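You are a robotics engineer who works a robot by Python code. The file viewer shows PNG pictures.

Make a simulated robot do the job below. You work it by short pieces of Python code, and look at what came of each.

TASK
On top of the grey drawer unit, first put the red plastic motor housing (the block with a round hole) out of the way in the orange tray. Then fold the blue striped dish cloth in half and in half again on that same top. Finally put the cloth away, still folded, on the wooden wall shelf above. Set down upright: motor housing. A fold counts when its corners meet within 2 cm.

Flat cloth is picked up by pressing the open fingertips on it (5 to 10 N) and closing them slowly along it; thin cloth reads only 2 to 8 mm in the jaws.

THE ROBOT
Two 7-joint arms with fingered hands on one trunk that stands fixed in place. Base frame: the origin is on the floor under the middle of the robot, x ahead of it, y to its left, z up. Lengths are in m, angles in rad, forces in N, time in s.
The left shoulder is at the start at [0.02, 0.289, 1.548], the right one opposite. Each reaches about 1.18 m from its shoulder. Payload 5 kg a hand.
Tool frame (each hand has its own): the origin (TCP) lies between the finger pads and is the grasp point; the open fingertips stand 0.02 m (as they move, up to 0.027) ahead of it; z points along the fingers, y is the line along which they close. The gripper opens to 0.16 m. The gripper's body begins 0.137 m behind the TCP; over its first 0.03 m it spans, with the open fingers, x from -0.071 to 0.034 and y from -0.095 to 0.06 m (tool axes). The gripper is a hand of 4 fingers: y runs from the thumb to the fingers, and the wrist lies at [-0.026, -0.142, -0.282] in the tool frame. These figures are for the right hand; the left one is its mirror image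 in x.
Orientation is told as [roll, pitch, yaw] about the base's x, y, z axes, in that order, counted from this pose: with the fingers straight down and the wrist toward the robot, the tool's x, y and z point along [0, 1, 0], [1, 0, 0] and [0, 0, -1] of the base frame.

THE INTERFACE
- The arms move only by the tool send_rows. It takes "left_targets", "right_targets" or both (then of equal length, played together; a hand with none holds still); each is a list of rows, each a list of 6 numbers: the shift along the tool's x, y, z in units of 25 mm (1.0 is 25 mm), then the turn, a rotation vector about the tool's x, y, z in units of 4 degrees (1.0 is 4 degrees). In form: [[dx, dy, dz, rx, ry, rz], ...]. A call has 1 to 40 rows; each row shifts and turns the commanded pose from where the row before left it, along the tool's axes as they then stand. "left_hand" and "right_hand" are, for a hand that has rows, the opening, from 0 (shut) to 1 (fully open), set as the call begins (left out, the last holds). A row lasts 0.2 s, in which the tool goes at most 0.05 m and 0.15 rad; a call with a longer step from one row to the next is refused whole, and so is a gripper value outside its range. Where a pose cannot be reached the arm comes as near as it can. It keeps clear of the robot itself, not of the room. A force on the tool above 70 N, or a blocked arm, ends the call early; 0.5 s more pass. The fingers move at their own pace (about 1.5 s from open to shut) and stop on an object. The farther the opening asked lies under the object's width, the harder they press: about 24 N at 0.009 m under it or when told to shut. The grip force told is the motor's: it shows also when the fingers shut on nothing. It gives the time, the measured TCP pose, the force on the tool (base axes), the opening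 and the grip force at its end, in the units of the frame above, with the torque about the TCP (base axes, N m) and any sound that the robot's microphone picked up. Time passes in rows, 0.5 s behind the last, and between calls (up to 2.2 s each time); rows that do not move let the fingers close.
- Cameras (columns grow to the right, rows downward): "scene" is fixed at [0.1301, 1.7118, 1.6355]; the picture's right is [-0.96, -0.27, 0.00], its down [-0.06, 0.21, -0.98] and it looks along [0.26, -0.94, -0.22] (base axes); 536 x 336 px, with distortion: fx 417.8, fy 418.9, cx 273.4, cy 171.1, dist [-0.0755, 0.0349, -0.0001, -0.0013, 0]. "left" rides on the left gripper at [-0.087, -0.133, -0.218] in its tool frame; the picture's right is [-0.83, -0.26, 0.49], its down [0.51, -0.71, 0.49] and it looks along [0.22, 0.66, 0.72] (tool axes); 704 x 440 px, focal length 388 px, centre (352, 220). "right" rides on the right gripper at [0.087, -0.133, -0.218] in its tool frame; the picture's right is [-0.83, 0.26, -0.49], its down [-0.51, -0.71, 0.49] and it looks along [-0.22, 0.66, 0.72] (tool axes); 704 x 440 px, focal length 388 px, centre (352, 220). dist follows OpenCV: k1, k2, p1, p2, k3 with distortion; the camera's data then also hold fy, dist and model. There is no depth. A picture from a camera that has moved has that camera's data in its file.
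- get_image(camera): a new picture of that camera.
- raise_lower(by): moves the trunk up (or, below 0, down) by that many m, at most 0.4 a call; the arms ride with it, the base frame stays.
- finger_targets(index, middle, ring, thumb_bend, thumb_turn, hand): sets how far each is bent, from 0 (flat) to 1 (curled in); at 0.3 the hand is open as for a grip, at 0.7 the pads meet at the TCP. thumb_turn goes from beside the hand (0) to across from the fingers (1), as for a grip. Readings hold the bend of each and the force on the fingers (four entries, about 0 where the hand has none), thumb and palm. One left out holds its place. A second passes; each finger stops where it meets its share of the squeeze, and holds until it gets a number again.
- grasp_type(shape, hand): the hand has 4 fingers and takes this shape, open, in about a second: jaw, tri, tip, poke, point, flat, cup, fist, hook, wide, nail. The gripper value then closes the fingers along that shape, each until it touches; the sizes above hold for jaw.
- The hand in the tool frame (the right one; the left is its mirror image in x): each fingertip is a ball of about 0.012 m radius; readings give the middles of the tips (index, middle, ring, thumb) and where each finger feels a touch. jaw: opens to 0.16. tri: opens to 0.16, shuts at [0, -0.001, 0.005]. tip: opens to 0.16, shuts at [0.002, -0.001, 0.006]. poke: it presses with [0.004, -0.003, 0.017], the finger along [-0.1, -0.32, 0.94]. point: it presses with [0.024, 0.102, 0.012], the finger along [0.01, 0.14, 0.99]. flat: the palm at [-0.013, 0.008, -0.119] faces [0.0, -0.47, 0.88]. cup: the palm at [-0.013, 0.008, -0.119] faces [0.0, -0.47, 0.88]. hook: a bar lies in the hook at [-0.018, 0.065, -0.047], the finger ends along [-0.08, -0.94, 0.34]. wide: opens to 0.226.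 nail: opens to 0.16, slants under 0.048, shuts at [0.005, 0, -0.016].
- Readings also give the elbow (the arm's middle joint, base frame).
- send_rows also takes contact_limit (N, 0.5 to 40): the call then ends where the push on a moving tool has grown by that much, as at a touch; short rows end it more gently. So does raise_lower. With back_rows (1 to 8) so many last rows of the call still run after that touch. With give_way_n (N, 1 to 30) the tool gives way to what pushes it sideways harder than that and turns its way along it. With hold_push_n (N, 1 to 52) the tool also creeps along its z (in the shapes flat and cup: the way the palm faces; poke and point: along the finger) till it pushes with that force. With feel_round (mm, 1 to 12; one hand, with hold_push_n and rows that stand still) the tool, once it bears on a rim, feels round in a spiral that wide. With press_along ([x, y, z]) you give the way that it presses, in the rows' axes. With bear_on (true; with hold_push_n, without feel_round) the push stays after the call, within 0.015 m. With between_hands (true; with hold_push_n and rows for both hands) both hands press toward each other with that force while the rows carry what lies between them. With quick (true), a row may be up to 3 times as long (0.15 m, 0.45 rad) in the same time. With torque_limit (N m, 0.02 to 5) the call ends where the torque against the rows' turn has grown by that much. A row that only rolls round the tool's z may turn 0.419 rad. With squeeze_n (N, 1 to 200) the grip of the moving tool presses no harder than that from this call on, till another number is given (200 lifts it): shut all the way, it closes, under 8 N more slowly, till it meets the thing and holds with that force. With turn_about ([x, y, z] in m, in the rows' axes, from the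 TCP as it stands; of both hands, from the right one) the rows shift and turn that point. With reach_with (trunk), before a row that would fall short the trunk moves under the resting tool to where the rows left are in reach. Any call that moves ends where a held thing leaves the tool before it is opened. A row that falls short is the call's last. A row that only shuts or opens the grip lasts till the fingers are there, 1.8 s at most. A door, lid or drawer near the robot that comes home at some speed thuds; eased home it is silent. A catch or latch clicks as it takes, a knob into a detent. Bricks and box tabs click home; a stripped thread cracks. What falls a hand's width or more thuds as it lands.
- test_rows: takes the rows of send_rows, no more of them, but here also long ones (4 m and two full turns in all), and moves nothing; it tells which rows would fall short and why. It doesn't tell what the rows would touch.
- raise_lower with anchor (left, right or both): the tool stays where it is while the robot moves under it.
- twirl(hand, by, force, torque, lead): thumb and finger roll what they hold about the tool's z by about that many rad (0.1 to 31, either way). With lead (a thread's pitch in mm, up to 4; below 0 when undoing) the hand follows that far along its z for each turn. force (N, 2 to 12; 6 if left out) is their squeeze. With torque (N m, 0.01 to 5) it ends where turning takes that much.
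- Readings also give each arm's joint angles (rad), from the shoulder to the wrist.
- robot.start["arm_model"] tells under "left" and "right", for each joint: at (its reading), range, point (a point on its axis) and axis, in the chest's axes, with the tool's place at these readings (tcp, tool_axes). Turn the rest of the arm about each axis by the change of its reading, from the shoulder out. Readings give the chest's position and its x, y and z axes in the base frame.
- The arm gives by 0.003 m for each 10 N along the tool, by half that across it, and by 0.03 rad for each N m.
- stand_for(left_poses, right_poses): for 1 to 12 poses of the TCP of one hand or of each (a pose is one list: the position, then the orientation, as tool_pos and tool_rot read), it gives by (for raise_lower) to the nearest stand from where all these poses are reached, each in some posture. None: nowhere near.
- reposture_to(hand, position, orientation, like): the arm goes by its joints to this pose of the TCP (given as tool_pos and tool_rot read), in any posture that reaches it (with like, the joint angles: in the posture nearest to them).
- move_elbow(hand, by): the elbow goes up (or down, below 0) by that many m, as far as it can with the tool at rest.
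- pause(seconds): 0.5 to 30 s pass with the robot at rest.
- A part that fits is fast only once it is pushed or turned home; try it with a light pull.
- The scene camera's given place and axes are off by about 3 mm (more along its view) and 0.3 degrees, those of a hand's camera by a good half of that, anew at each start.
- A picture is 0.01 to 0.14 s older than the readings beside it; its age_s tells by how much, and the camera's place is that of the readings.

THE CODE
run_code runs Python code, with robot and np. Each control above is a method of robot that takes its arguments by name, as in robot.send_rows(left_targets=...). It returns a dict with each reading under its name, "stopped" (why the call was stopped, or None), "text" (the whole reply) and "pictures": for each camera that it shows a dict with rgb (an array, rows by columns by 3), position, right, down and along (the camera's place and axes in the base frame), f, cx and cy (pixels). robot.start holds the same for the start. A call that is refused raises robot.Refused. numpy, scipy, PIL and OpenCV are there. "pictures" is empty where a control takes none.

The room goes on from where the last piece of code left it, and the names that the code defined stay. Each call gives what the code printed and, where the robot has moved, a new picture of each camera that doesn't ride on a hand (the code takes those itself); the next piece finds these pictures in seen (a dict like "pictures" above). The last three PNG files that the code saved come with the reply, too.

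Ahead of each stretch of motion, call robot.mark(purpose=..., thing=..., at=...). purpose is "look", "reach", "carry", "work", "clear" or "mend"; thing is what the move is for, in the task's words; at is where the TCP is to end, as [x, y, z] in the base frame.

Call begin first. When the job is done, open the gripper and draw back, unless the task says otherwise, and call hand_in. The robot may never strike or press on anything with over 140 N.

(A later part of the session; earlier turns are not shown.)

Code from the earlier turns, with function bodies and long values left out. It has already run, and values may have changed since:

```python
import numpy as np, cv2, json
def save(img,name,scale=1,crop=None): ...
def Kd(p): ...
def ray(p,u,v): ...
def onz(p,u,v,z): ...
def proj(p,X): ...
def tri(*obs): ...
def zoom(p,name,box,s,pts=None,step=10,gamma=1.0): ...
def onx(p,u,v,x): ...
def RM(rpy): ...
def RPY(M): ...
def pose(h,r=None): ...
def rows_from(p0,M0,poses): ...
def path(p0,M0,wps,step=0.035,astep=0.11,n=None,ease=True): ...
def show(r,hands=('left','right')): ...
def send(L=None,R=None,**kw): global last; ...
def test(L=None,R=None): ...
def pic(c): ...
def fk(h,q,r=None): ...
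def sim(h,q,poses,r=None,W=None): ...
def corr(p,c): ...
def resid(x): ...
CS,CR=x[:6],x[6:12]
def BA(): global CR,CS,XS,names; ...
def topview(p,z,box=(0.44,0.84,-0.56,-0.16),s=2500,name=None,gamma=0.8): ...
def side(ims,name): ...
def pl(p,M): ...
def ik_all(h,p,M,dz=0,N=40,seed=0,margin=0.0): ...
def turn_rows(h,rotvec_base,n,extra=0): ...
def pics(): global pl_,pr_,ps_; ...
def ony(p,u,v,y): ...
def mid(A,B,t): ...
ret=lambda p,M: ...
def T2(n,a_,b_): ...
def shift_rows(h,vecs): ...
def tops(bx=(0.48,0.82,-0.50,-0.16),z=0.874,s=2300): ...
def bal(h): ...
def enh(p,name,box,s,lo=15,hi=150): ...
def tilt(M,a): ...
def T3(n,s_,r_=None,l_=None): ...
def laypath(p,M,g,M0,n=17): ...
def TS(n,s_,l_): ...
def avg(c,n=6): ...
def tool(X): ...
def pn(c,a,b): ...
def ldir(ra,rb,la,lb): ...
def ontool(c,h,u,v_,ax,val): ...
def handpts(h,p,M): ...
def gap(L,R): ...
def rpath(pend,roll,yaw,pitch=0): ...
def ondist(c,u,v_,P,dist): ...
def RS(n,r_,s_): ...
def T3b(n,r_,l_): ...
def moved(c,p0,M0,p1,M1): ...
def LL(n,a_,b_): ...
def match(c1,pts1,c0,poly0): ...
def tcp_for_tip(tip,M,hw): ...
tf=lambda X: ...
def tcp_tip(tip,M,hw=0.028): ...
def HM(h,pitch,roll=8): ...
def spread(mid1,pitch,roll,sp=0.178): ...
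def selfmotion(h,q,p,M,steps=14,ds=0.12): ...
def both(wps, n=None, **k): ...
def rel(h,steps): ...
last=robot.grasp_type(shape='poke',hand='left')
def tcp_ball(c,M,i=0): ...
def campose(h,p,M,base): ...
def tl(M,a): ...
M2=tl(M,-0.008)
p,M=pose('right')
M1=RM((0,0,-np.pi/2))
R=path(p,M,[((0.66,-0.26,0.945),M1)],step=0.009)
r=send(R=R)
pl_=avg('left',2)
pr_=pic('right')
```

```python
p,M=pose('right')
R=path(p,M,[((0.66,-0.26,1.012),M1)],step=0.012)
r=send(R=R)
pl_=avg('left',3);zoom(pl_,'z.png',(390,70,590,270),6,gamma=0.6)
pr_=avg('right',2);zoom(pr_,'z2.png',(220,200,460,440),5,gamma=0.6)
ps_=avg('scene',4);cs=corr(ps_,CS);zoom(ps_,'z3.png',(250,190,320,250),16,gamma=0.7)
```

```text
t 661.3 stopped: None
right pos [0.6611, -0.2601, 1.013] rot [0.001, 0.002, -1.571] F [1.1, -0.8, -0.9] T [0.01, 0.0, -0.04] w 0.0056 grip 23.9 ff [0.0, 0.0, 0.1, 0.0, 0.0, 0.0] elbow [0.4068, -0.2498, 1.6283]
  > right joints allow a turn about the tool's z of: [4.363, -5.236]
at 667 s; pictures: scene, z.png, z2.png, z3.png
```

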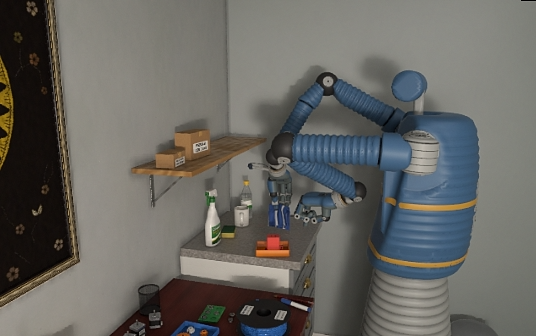

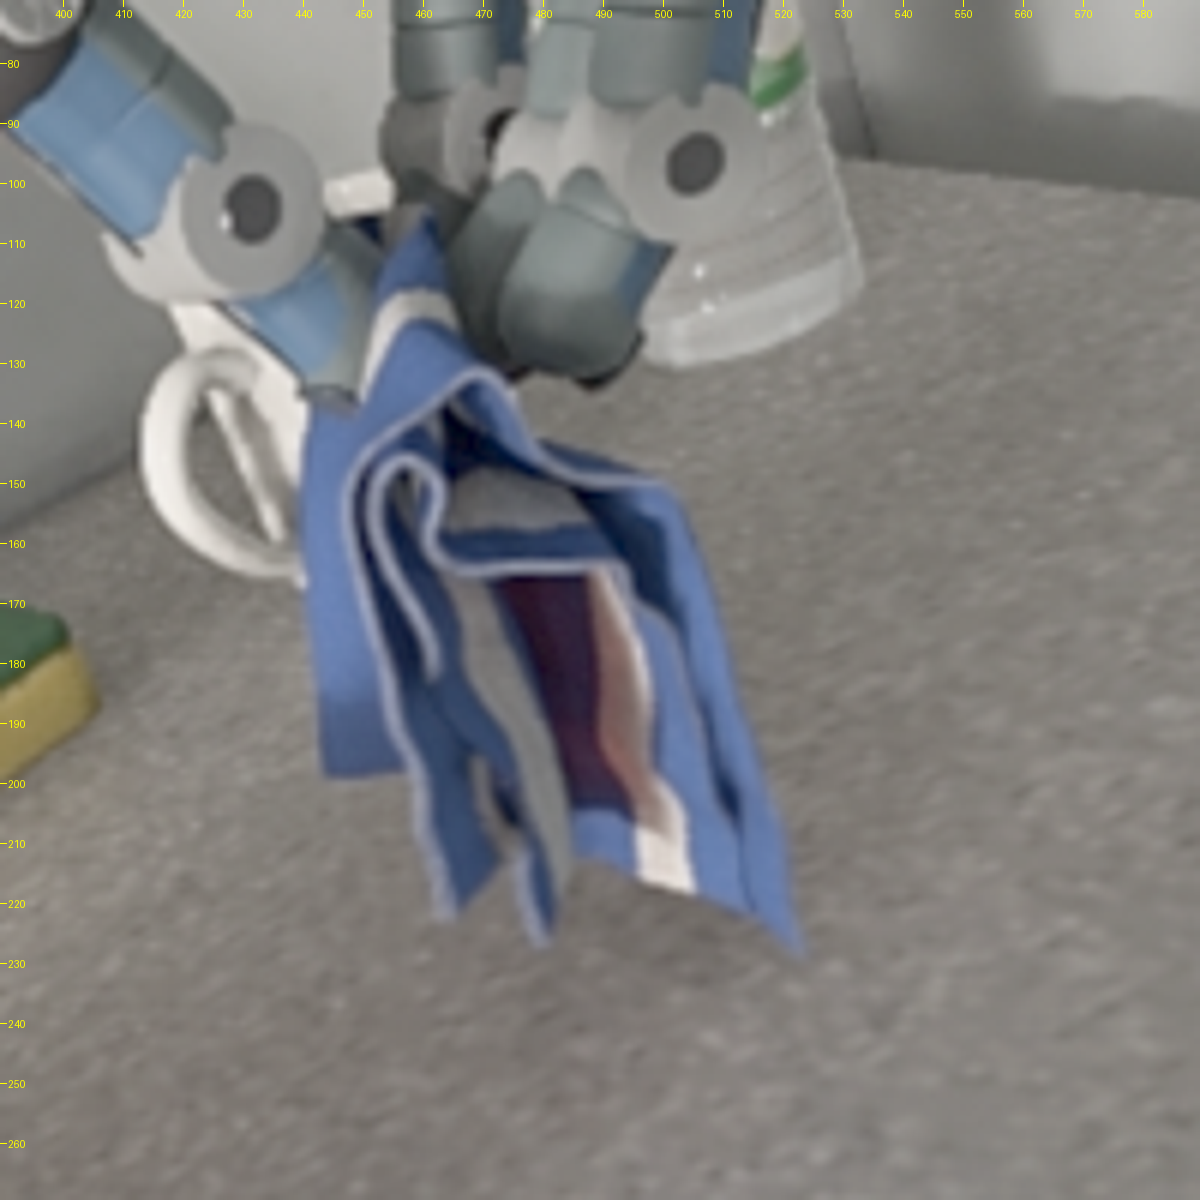

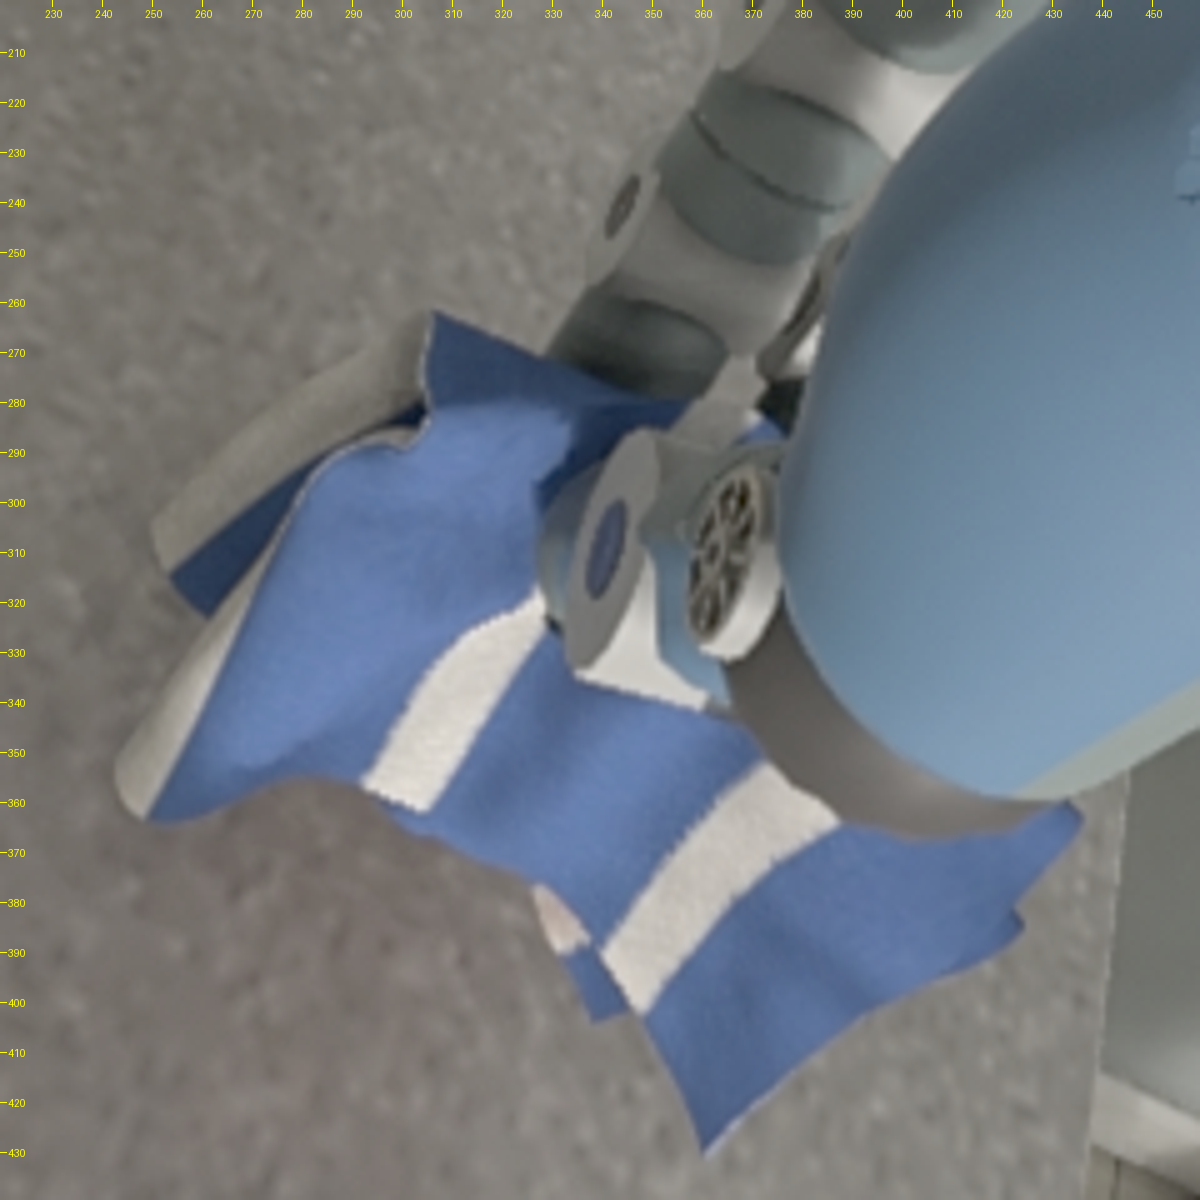

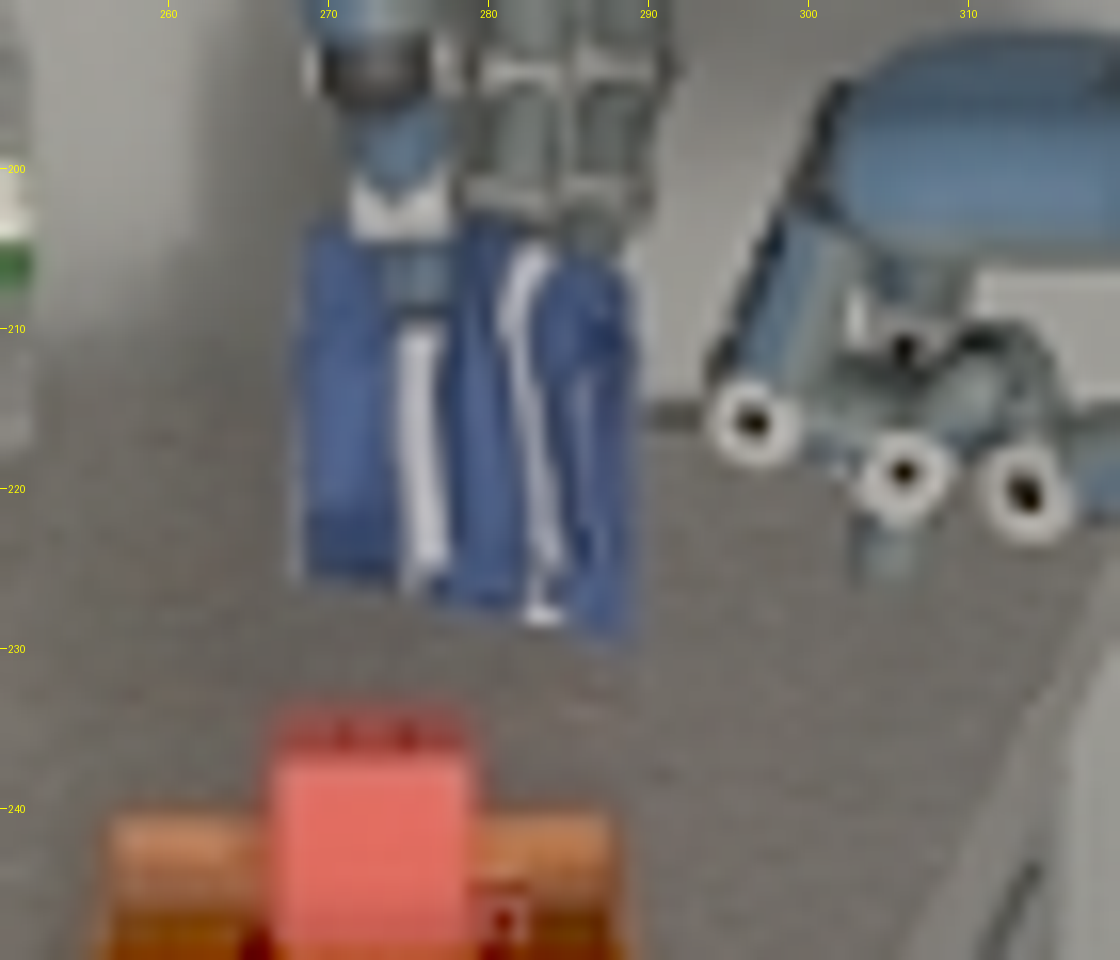

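```python
cr=corr(pr_,CR*0.5)
c1=T2('C1',(360.5,431),(464,223));c2=T2('C2',(338,404),(480,227))
for x in (0.595,0.605,0.615):
    print(x,'C3',onx(pl_,514.5,222,x),'C4',onx(pl_,523.5,229,x))
TS('C?',(288.5,229.5),(464,223));TS('C2?',(288.5,229.5),(480,227))
T2('FL',(249,363.5),(443.5,199))
print(pose('right'))
```

```text
C1 [ 0.5909 -0.2084  0.933 ] [0.0013, 0.0013]
C2 [ 0.6051 -0.2272  0.9092] [0.0012, 0.0012]
0.595 C3 [ 0.595  -0.2594  0.9   ] C4 [ 0.595  -0.2664  0.8861]
0.605 C3 [ 0.605  -0.2639  0.8925] C4 [ 0.605  -0.2711  0.8782]
0.615 C3 [ 0.615  -0.2684  0.8851] C4 [ 0.615  -0.2758  0.8703]
C? [ 0.5858 -0.205   0.9232] [0.011, 0.011]
C2? [ 0.5875 -0.2199  0.9134] [0.0065, 0.0065]
FL [ 0.6902 -0.2249  0.9143] [0.0009, 0.0009]
(array([ 0.6611, -0.2601,  1.013 ]), array([[ 1.    , -0.0002,  0.001 ],
       [-0.0002, -1.    ,  0.002 ],
       [ 0.001 , -0.002 , -1.    ]]))
at 667 s; pictures: none, as the robot has not moved
```

```python
TS('C4?',(288.7,229.7),(523.5,229));TS('C3?',(288.7,229.7),(514.5,222))
print(ony(cs,288.7,229.7,-0.262),ony(cs,283.5,228.5,-0.23),ony(cs,268,225.7,-0.225))
p,M=pose('right')
tips=np.array([p+M@np.array(t) for t in last['right_fingertips']]);print(tips,proj(cs,tips),proj(cs,np.array([c1,c2])))
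M0=RM((0,0,0))
R=path(p,M,[((0.63,-0.30,1.025),RM((0,0,-0.8))),((0.545,-0.32,1.025),M0)],step=0.016,astep=0.075)
t_=robot.test_rows(right_targets=rows_from(p,M,R));print(t_['text'][:300]);print(len(R),gap([pose('left')]*len(R),R))
s=sim('right',last['right_joint angles'],R);print(s[-1])
D=path(*R[-1],[((0.58,-0.32,1.0),M0),((0.63,-0.32,0.96),RM((0,0.05,0))),((0.675,-0.32,0.925),RM((0,0.15,0))),((0.71,-0.32,0.908),RM((0,0.2,0)))],step=0.012)
print(len(D),sim('right',s[-1][0],D)[-1])
```

```text
C4? [ 0.5936 -0.2656  0.8884] [0.001, 0.001]
C3? [ 0.5947 -0.2594  0.8952] [0.0041, 0.0041]
[ 0.5933 -0.262   0.8906] [ 0.6128 -0.23    0.9064] [ 0.6929 -0.225   0.9152]
[[ 0.6726 -0.275   1.0068]
 [ 0.6425 -0.27    1.0088]
 [ 0.6137 -0.2689  1.012 ]
 [ 0.6619 -0.2516  1.0106]] [[274.4964 205.9457]
 [279.9257 206.3207]
 [285.3586 206.2161]
 [275.3136 206.6909]] [[286.7496 225.2852]
 [284.8537 228.2965]]
every row is in reach
right fingertips at the last pose, as now bent (base frame): [[0.559, -0.31, 1.019], [0.554, -0.34, 1.021], [0.553, -0.369, 1.024], [0.535, -0.32, 1.023]]
23 [0.106, 0.109, 0.114, 0.119, 0.127, 0.135, 0.143, 0.145, 0.148, 0.148, 0.144, 0.141, 0.135, 0.127, 0.122, 0.118, 0.118, 0.121, 0.126, 0.134, 0.146, 0.155, 0.16]
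(array([ 2.4365,  0.4219,  0.0485,  2.3416,  0.2494,  0.5823, -0.6118]), array([ 0.3101, -0.4677,  1.6922]))
19 (array([ 2.0491,  0.1428,  0.0115,  1.6347,  0.4486,  0.0348, -0.59  ]), array([ 0.4279, -0.3495,  1.5763]))
at 670 s; pictures: scene
```

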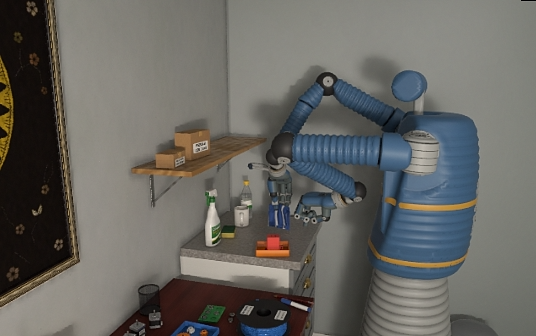

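```python
M0=RM((0,-0.25,0))
R=path(p,M,[((0.635,-0.295,1.025),RM((0,-0.1,-0.8))),((0.555,-0.315,1.025),M0)],step=0.016,astep=0.075)
D=path(*R[-1],[((0.585,-0.315,1.0),M0),((0.63,-0.315,0.962),M0),((0.675,-0.315,0.928),RM((0,-0.18,0))),((0.712,-0.315,0.91),RM((0,-0.08,0)))],step=0.012)
t_=robot.test_rows(right_targets=rows_from(p,M,R+D[::2]));print(t_['text'][:300]);print(len(R),min(gap([pose('left')]*len(R),R)))
s=sim('right',last['right_joint angles'],R+D);print(s[len(R)-1],s[-1])
if 'every row is in reach' in t_['text']:
    robot.mark(purpose='work',thing='blue striped dish cloth',at=[0.712,-0.315,0.91])
    r=send(R=R)
    pl_=avg('left',3);zoom(pl_,'z.png',(480,70,704,290),6,gamma=0.6)
    pr_=avg('right',2);zoom(pr_,'z2.png',(220,200,460,440),5,gamma=0.6)
    ps_=avg('scene',4);cs=corr(ps_,CS);zoom(ps_,'z3.png',(260,180,330,240),16,gamma=0.7)
```

```text
every row is in reach
right fingertips at the last pose, as now bent (base frame): [[0.726, -0.305, 0.905], [0.721, -0.335, 0.906], [0.72, -0.364, 0.909], [0.702, -0.315, 0.907]]
24 0.084
(array([ 2.3224,  0.277 , -0.0406,  2.4423, -0.0946,  1.0122, -0.2174]), array([ 0.3565, -0.4098,  1.6715])) (array([ 2.0481,  0.198 ,  0.042 ,  1.8411, -0.0172,  0.5136, -0.1862]), array([ 0.4245, -0.3728,  1.5741]))
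t 677.9 stopped: None
right pos [0.5547, -0.3165, 1.0247] rot [0.0, -0.253, -0.002] F [-0.2, -0.2, -0.1] T [-0.01, -0.03, -0.03] w 0.0055 grip 23.8 ff [0.0, 0.0, 0.0, 0.0, 0.0, 0.1] elbow [0.3544, -0.4183, 1.6737]
  > right joints allow a turn about the tool's z of: [5.934, -3.491]
at 680 s; pictures: scene, z.png, z2.png, z3.png
```

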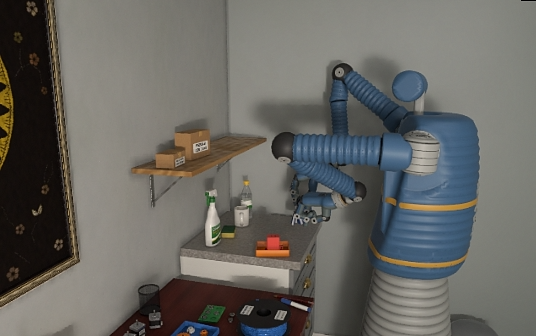

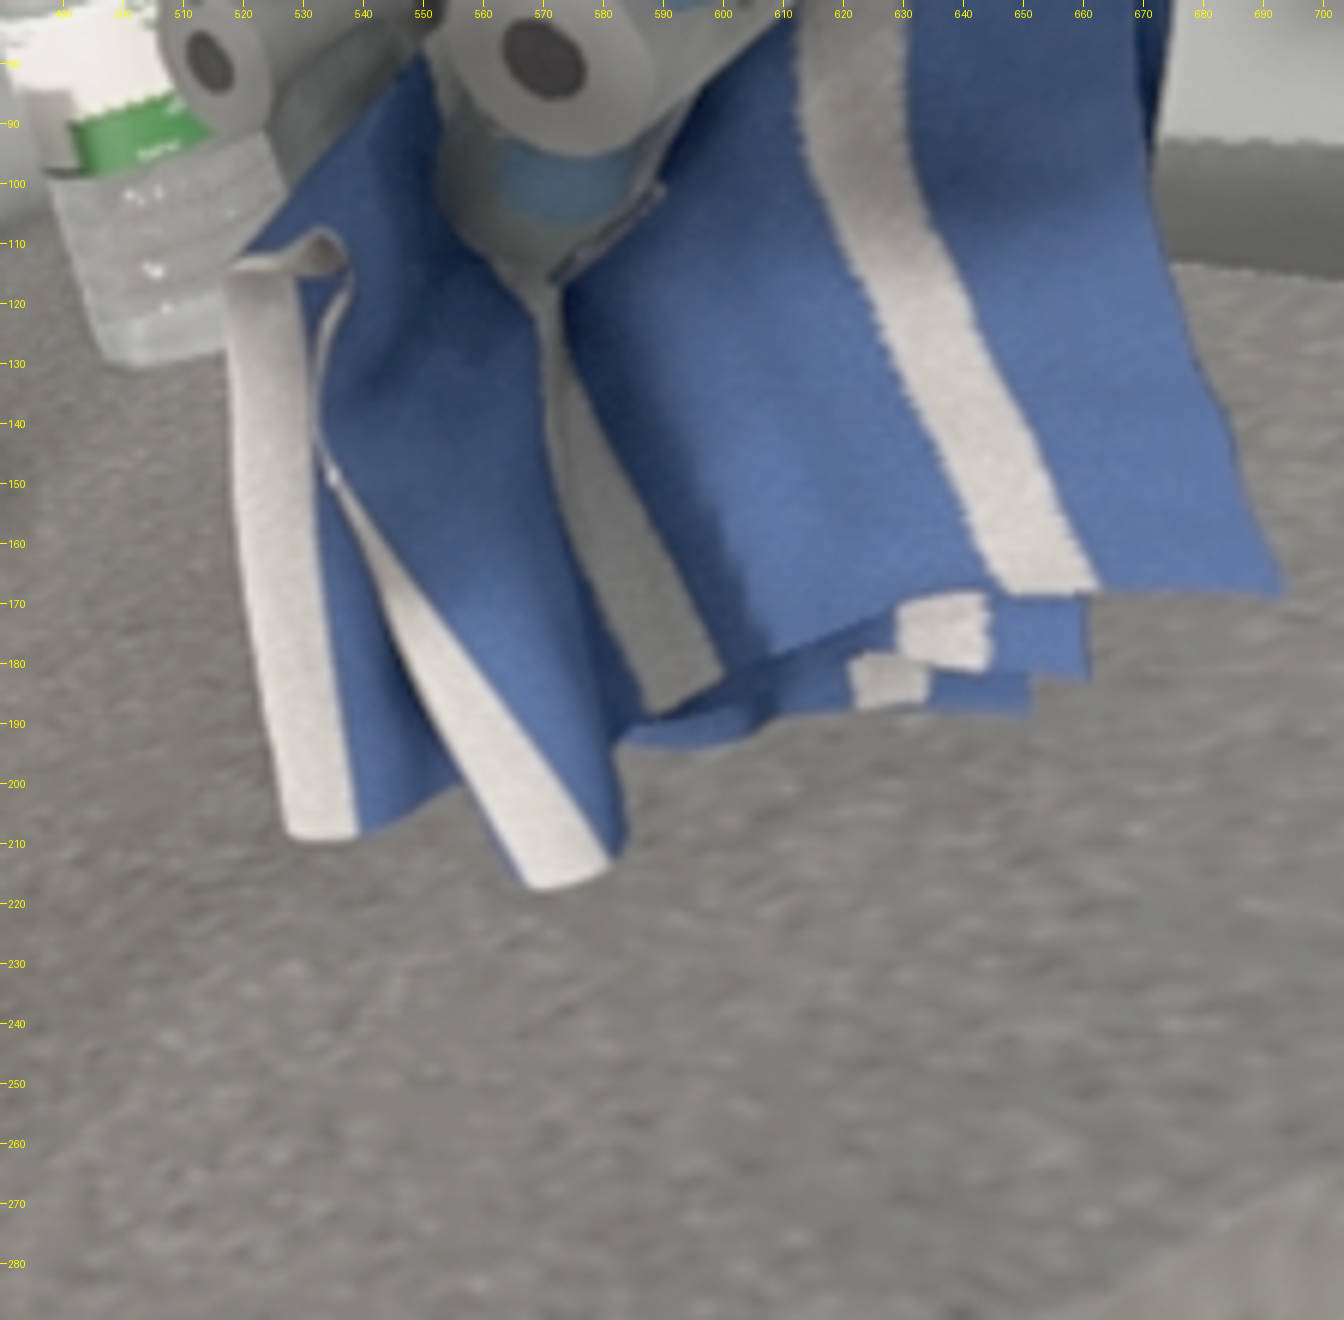

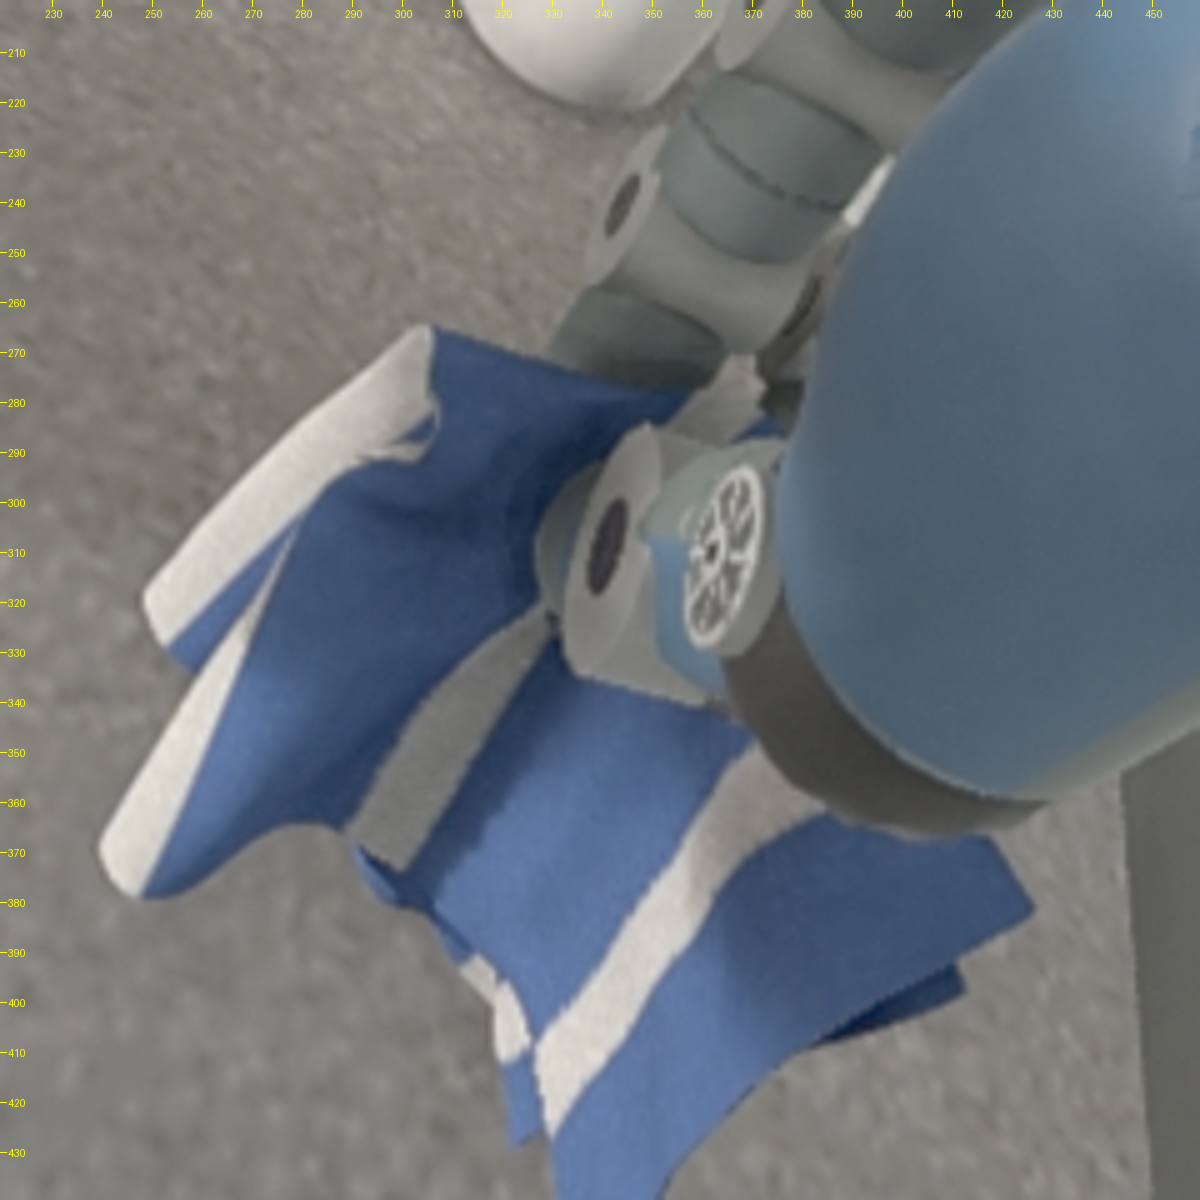

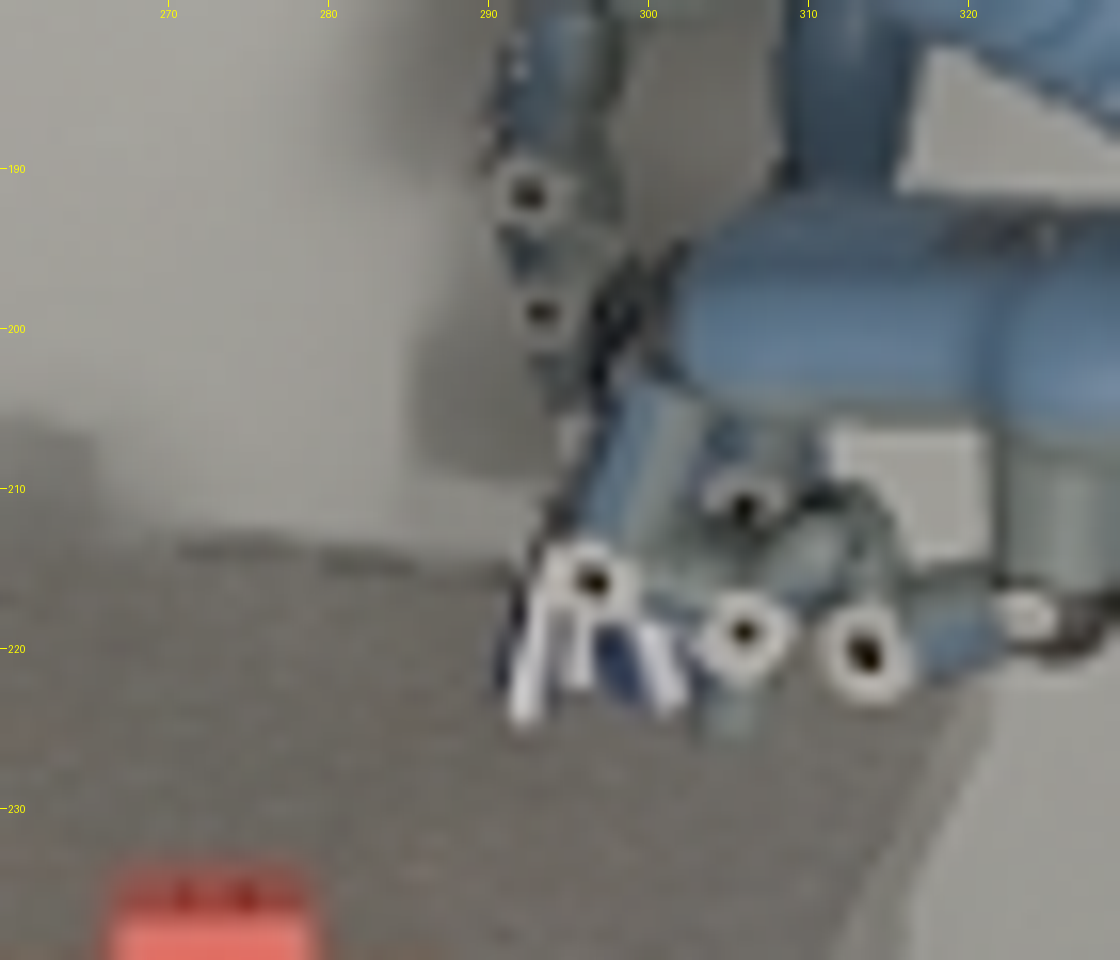

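```python
p,M=pose('right')
D=path(p,M,[((0.575,-0.315,1.002),M0),((0.61,-0.315,0.978),M0),((0.65,-0.315,0.952),M0)],step=0.011)
r=send(R=D)
pl_=avg('left',2);zoom(pl_,'z.png',(460,90,680,280),6,gamma=0.6)
pr_=avg('right',2);zoom(pr_,'z2.png',(200,220,460,440),5,gamma=0.6)
ps_=avg('scene',3);cs=corr(ps_,CS);zoom(ps_,'z3.png',(260,185,330,245),16,gamma=0.7)
```

```text
t 682.5 stopped: None
right pos [0.6481, -0.313, 0.951] rot [0.002, -0.247, 0.003] F [0.7, 0.9, -1.0] T [-0.01, 0.01, -0.03] w 0.0055 grip 24.1 ff [0.0, 0.0, 0.1, 0.1, 0.0, 0.0] elbow [0.4075, -0.4013, 1.6022]
  > right joints allow a turn about the tool's z of: [5.934, -3.665]
at 687 s; pictures: scene, z.png, z2.png, z3.png
```

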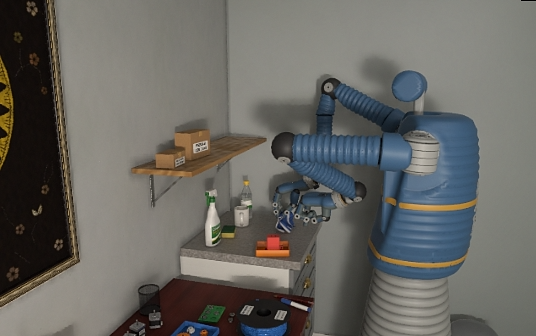

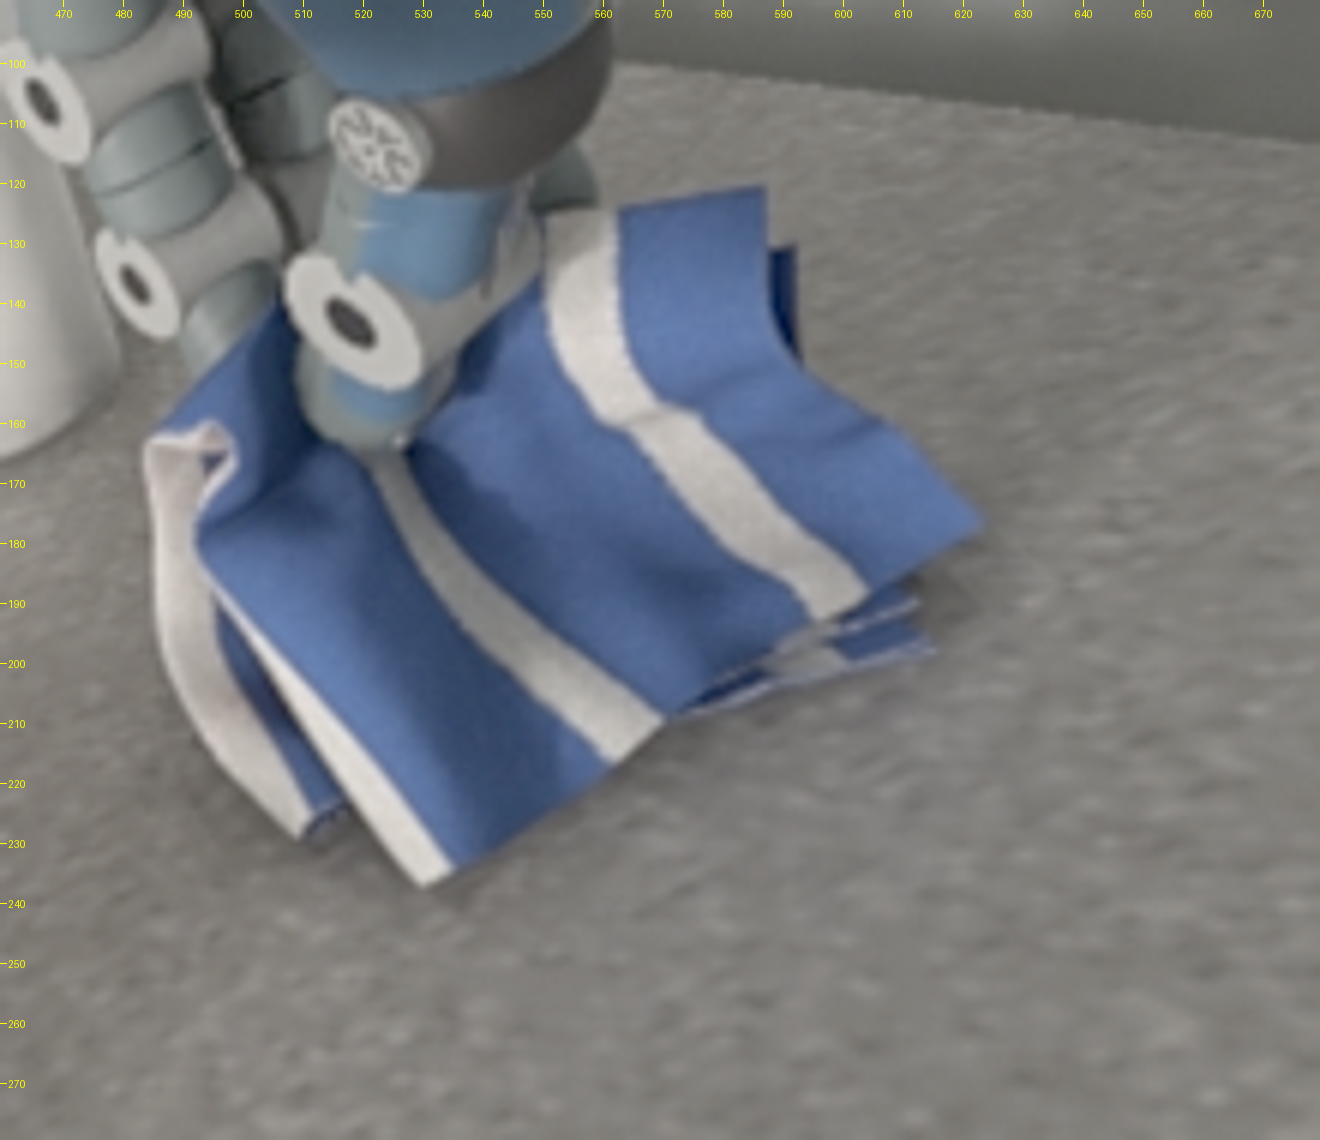

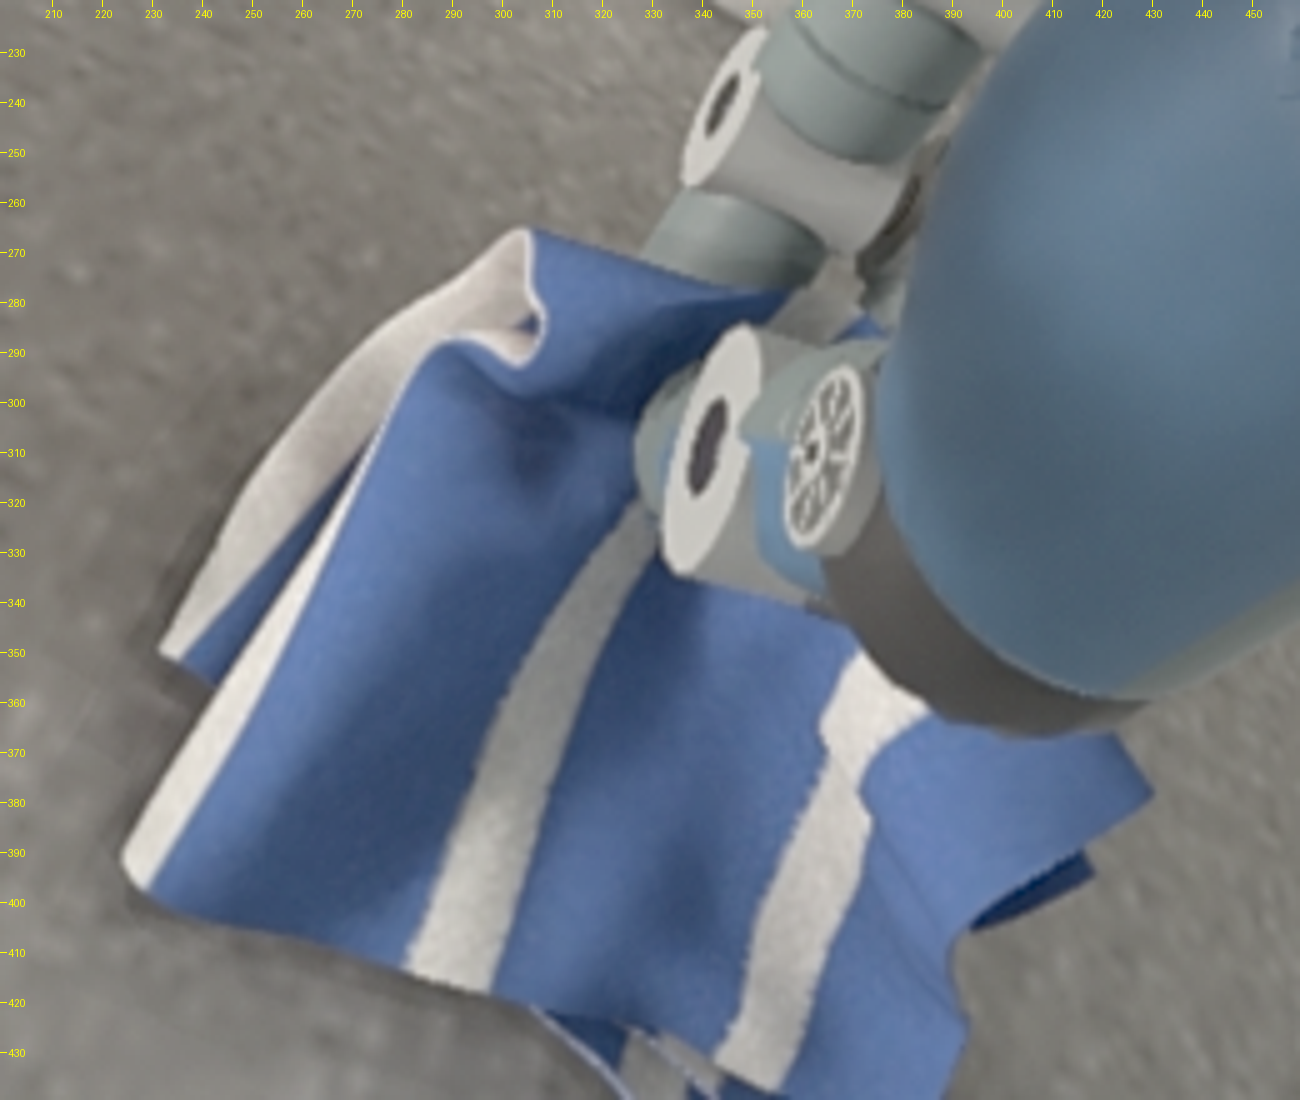

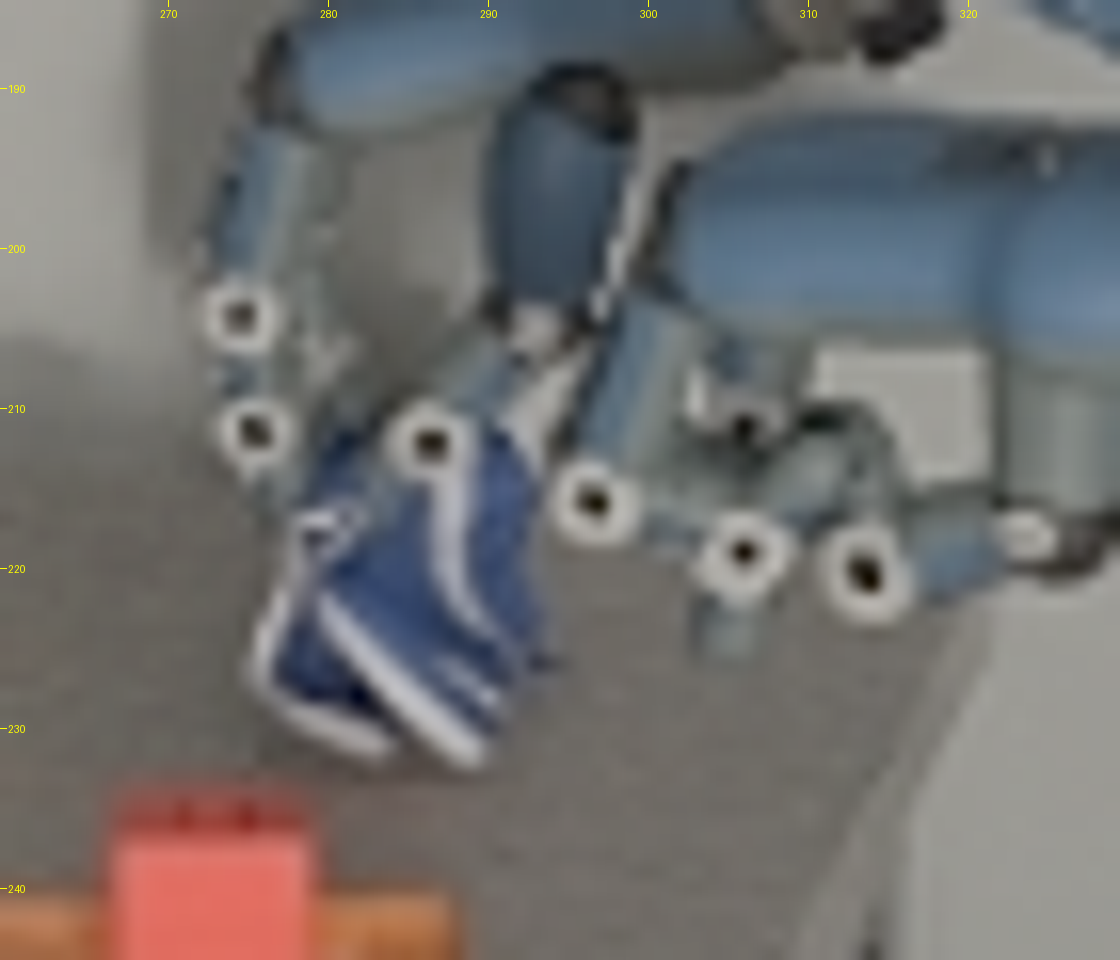

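```python
p,M=pose('right')
D=path(p,M,[((0.685,-0.315,0.93),RM((0,-0.17,0))),((0.718,-0.315,0.914),RM((0,-0.06,0)))],step=0.011,astep=0.04)
r=send(R=D)
pl_=avg('left',3);zoom(pl_,'z.png',(440,100,640,270),7,gamma=0.6)
pr_=avg('right',2);zoom(pr_,'z2.png',(200,220,460,440),5,gamma=0.6)
ps_=avg('scene',3);cs=corr(ps_,CS);zoom(ps_,'z3.png',(245,190,315,250),16,gamma=0.7)
```

```text
t 692.5 stopped: None
right pos [0.7188, -0.3166, 0.915] rot [-0.001, -0.056, 0.001] F [-0.5, 0.6, 1.0] T [0.03, 0.0, -0.02] w 0.0055 grip 23.9 ff [0.0, 0.0, 0.0, 0.0, 0.1, 0.0] elbow [0.4211, -0.3732, 1.588]
  > right joints allow a turn about the tool's z of: [0.698, -3.316]
at 695 s; pictures: scene, z.png, z2.png, z3.png
```

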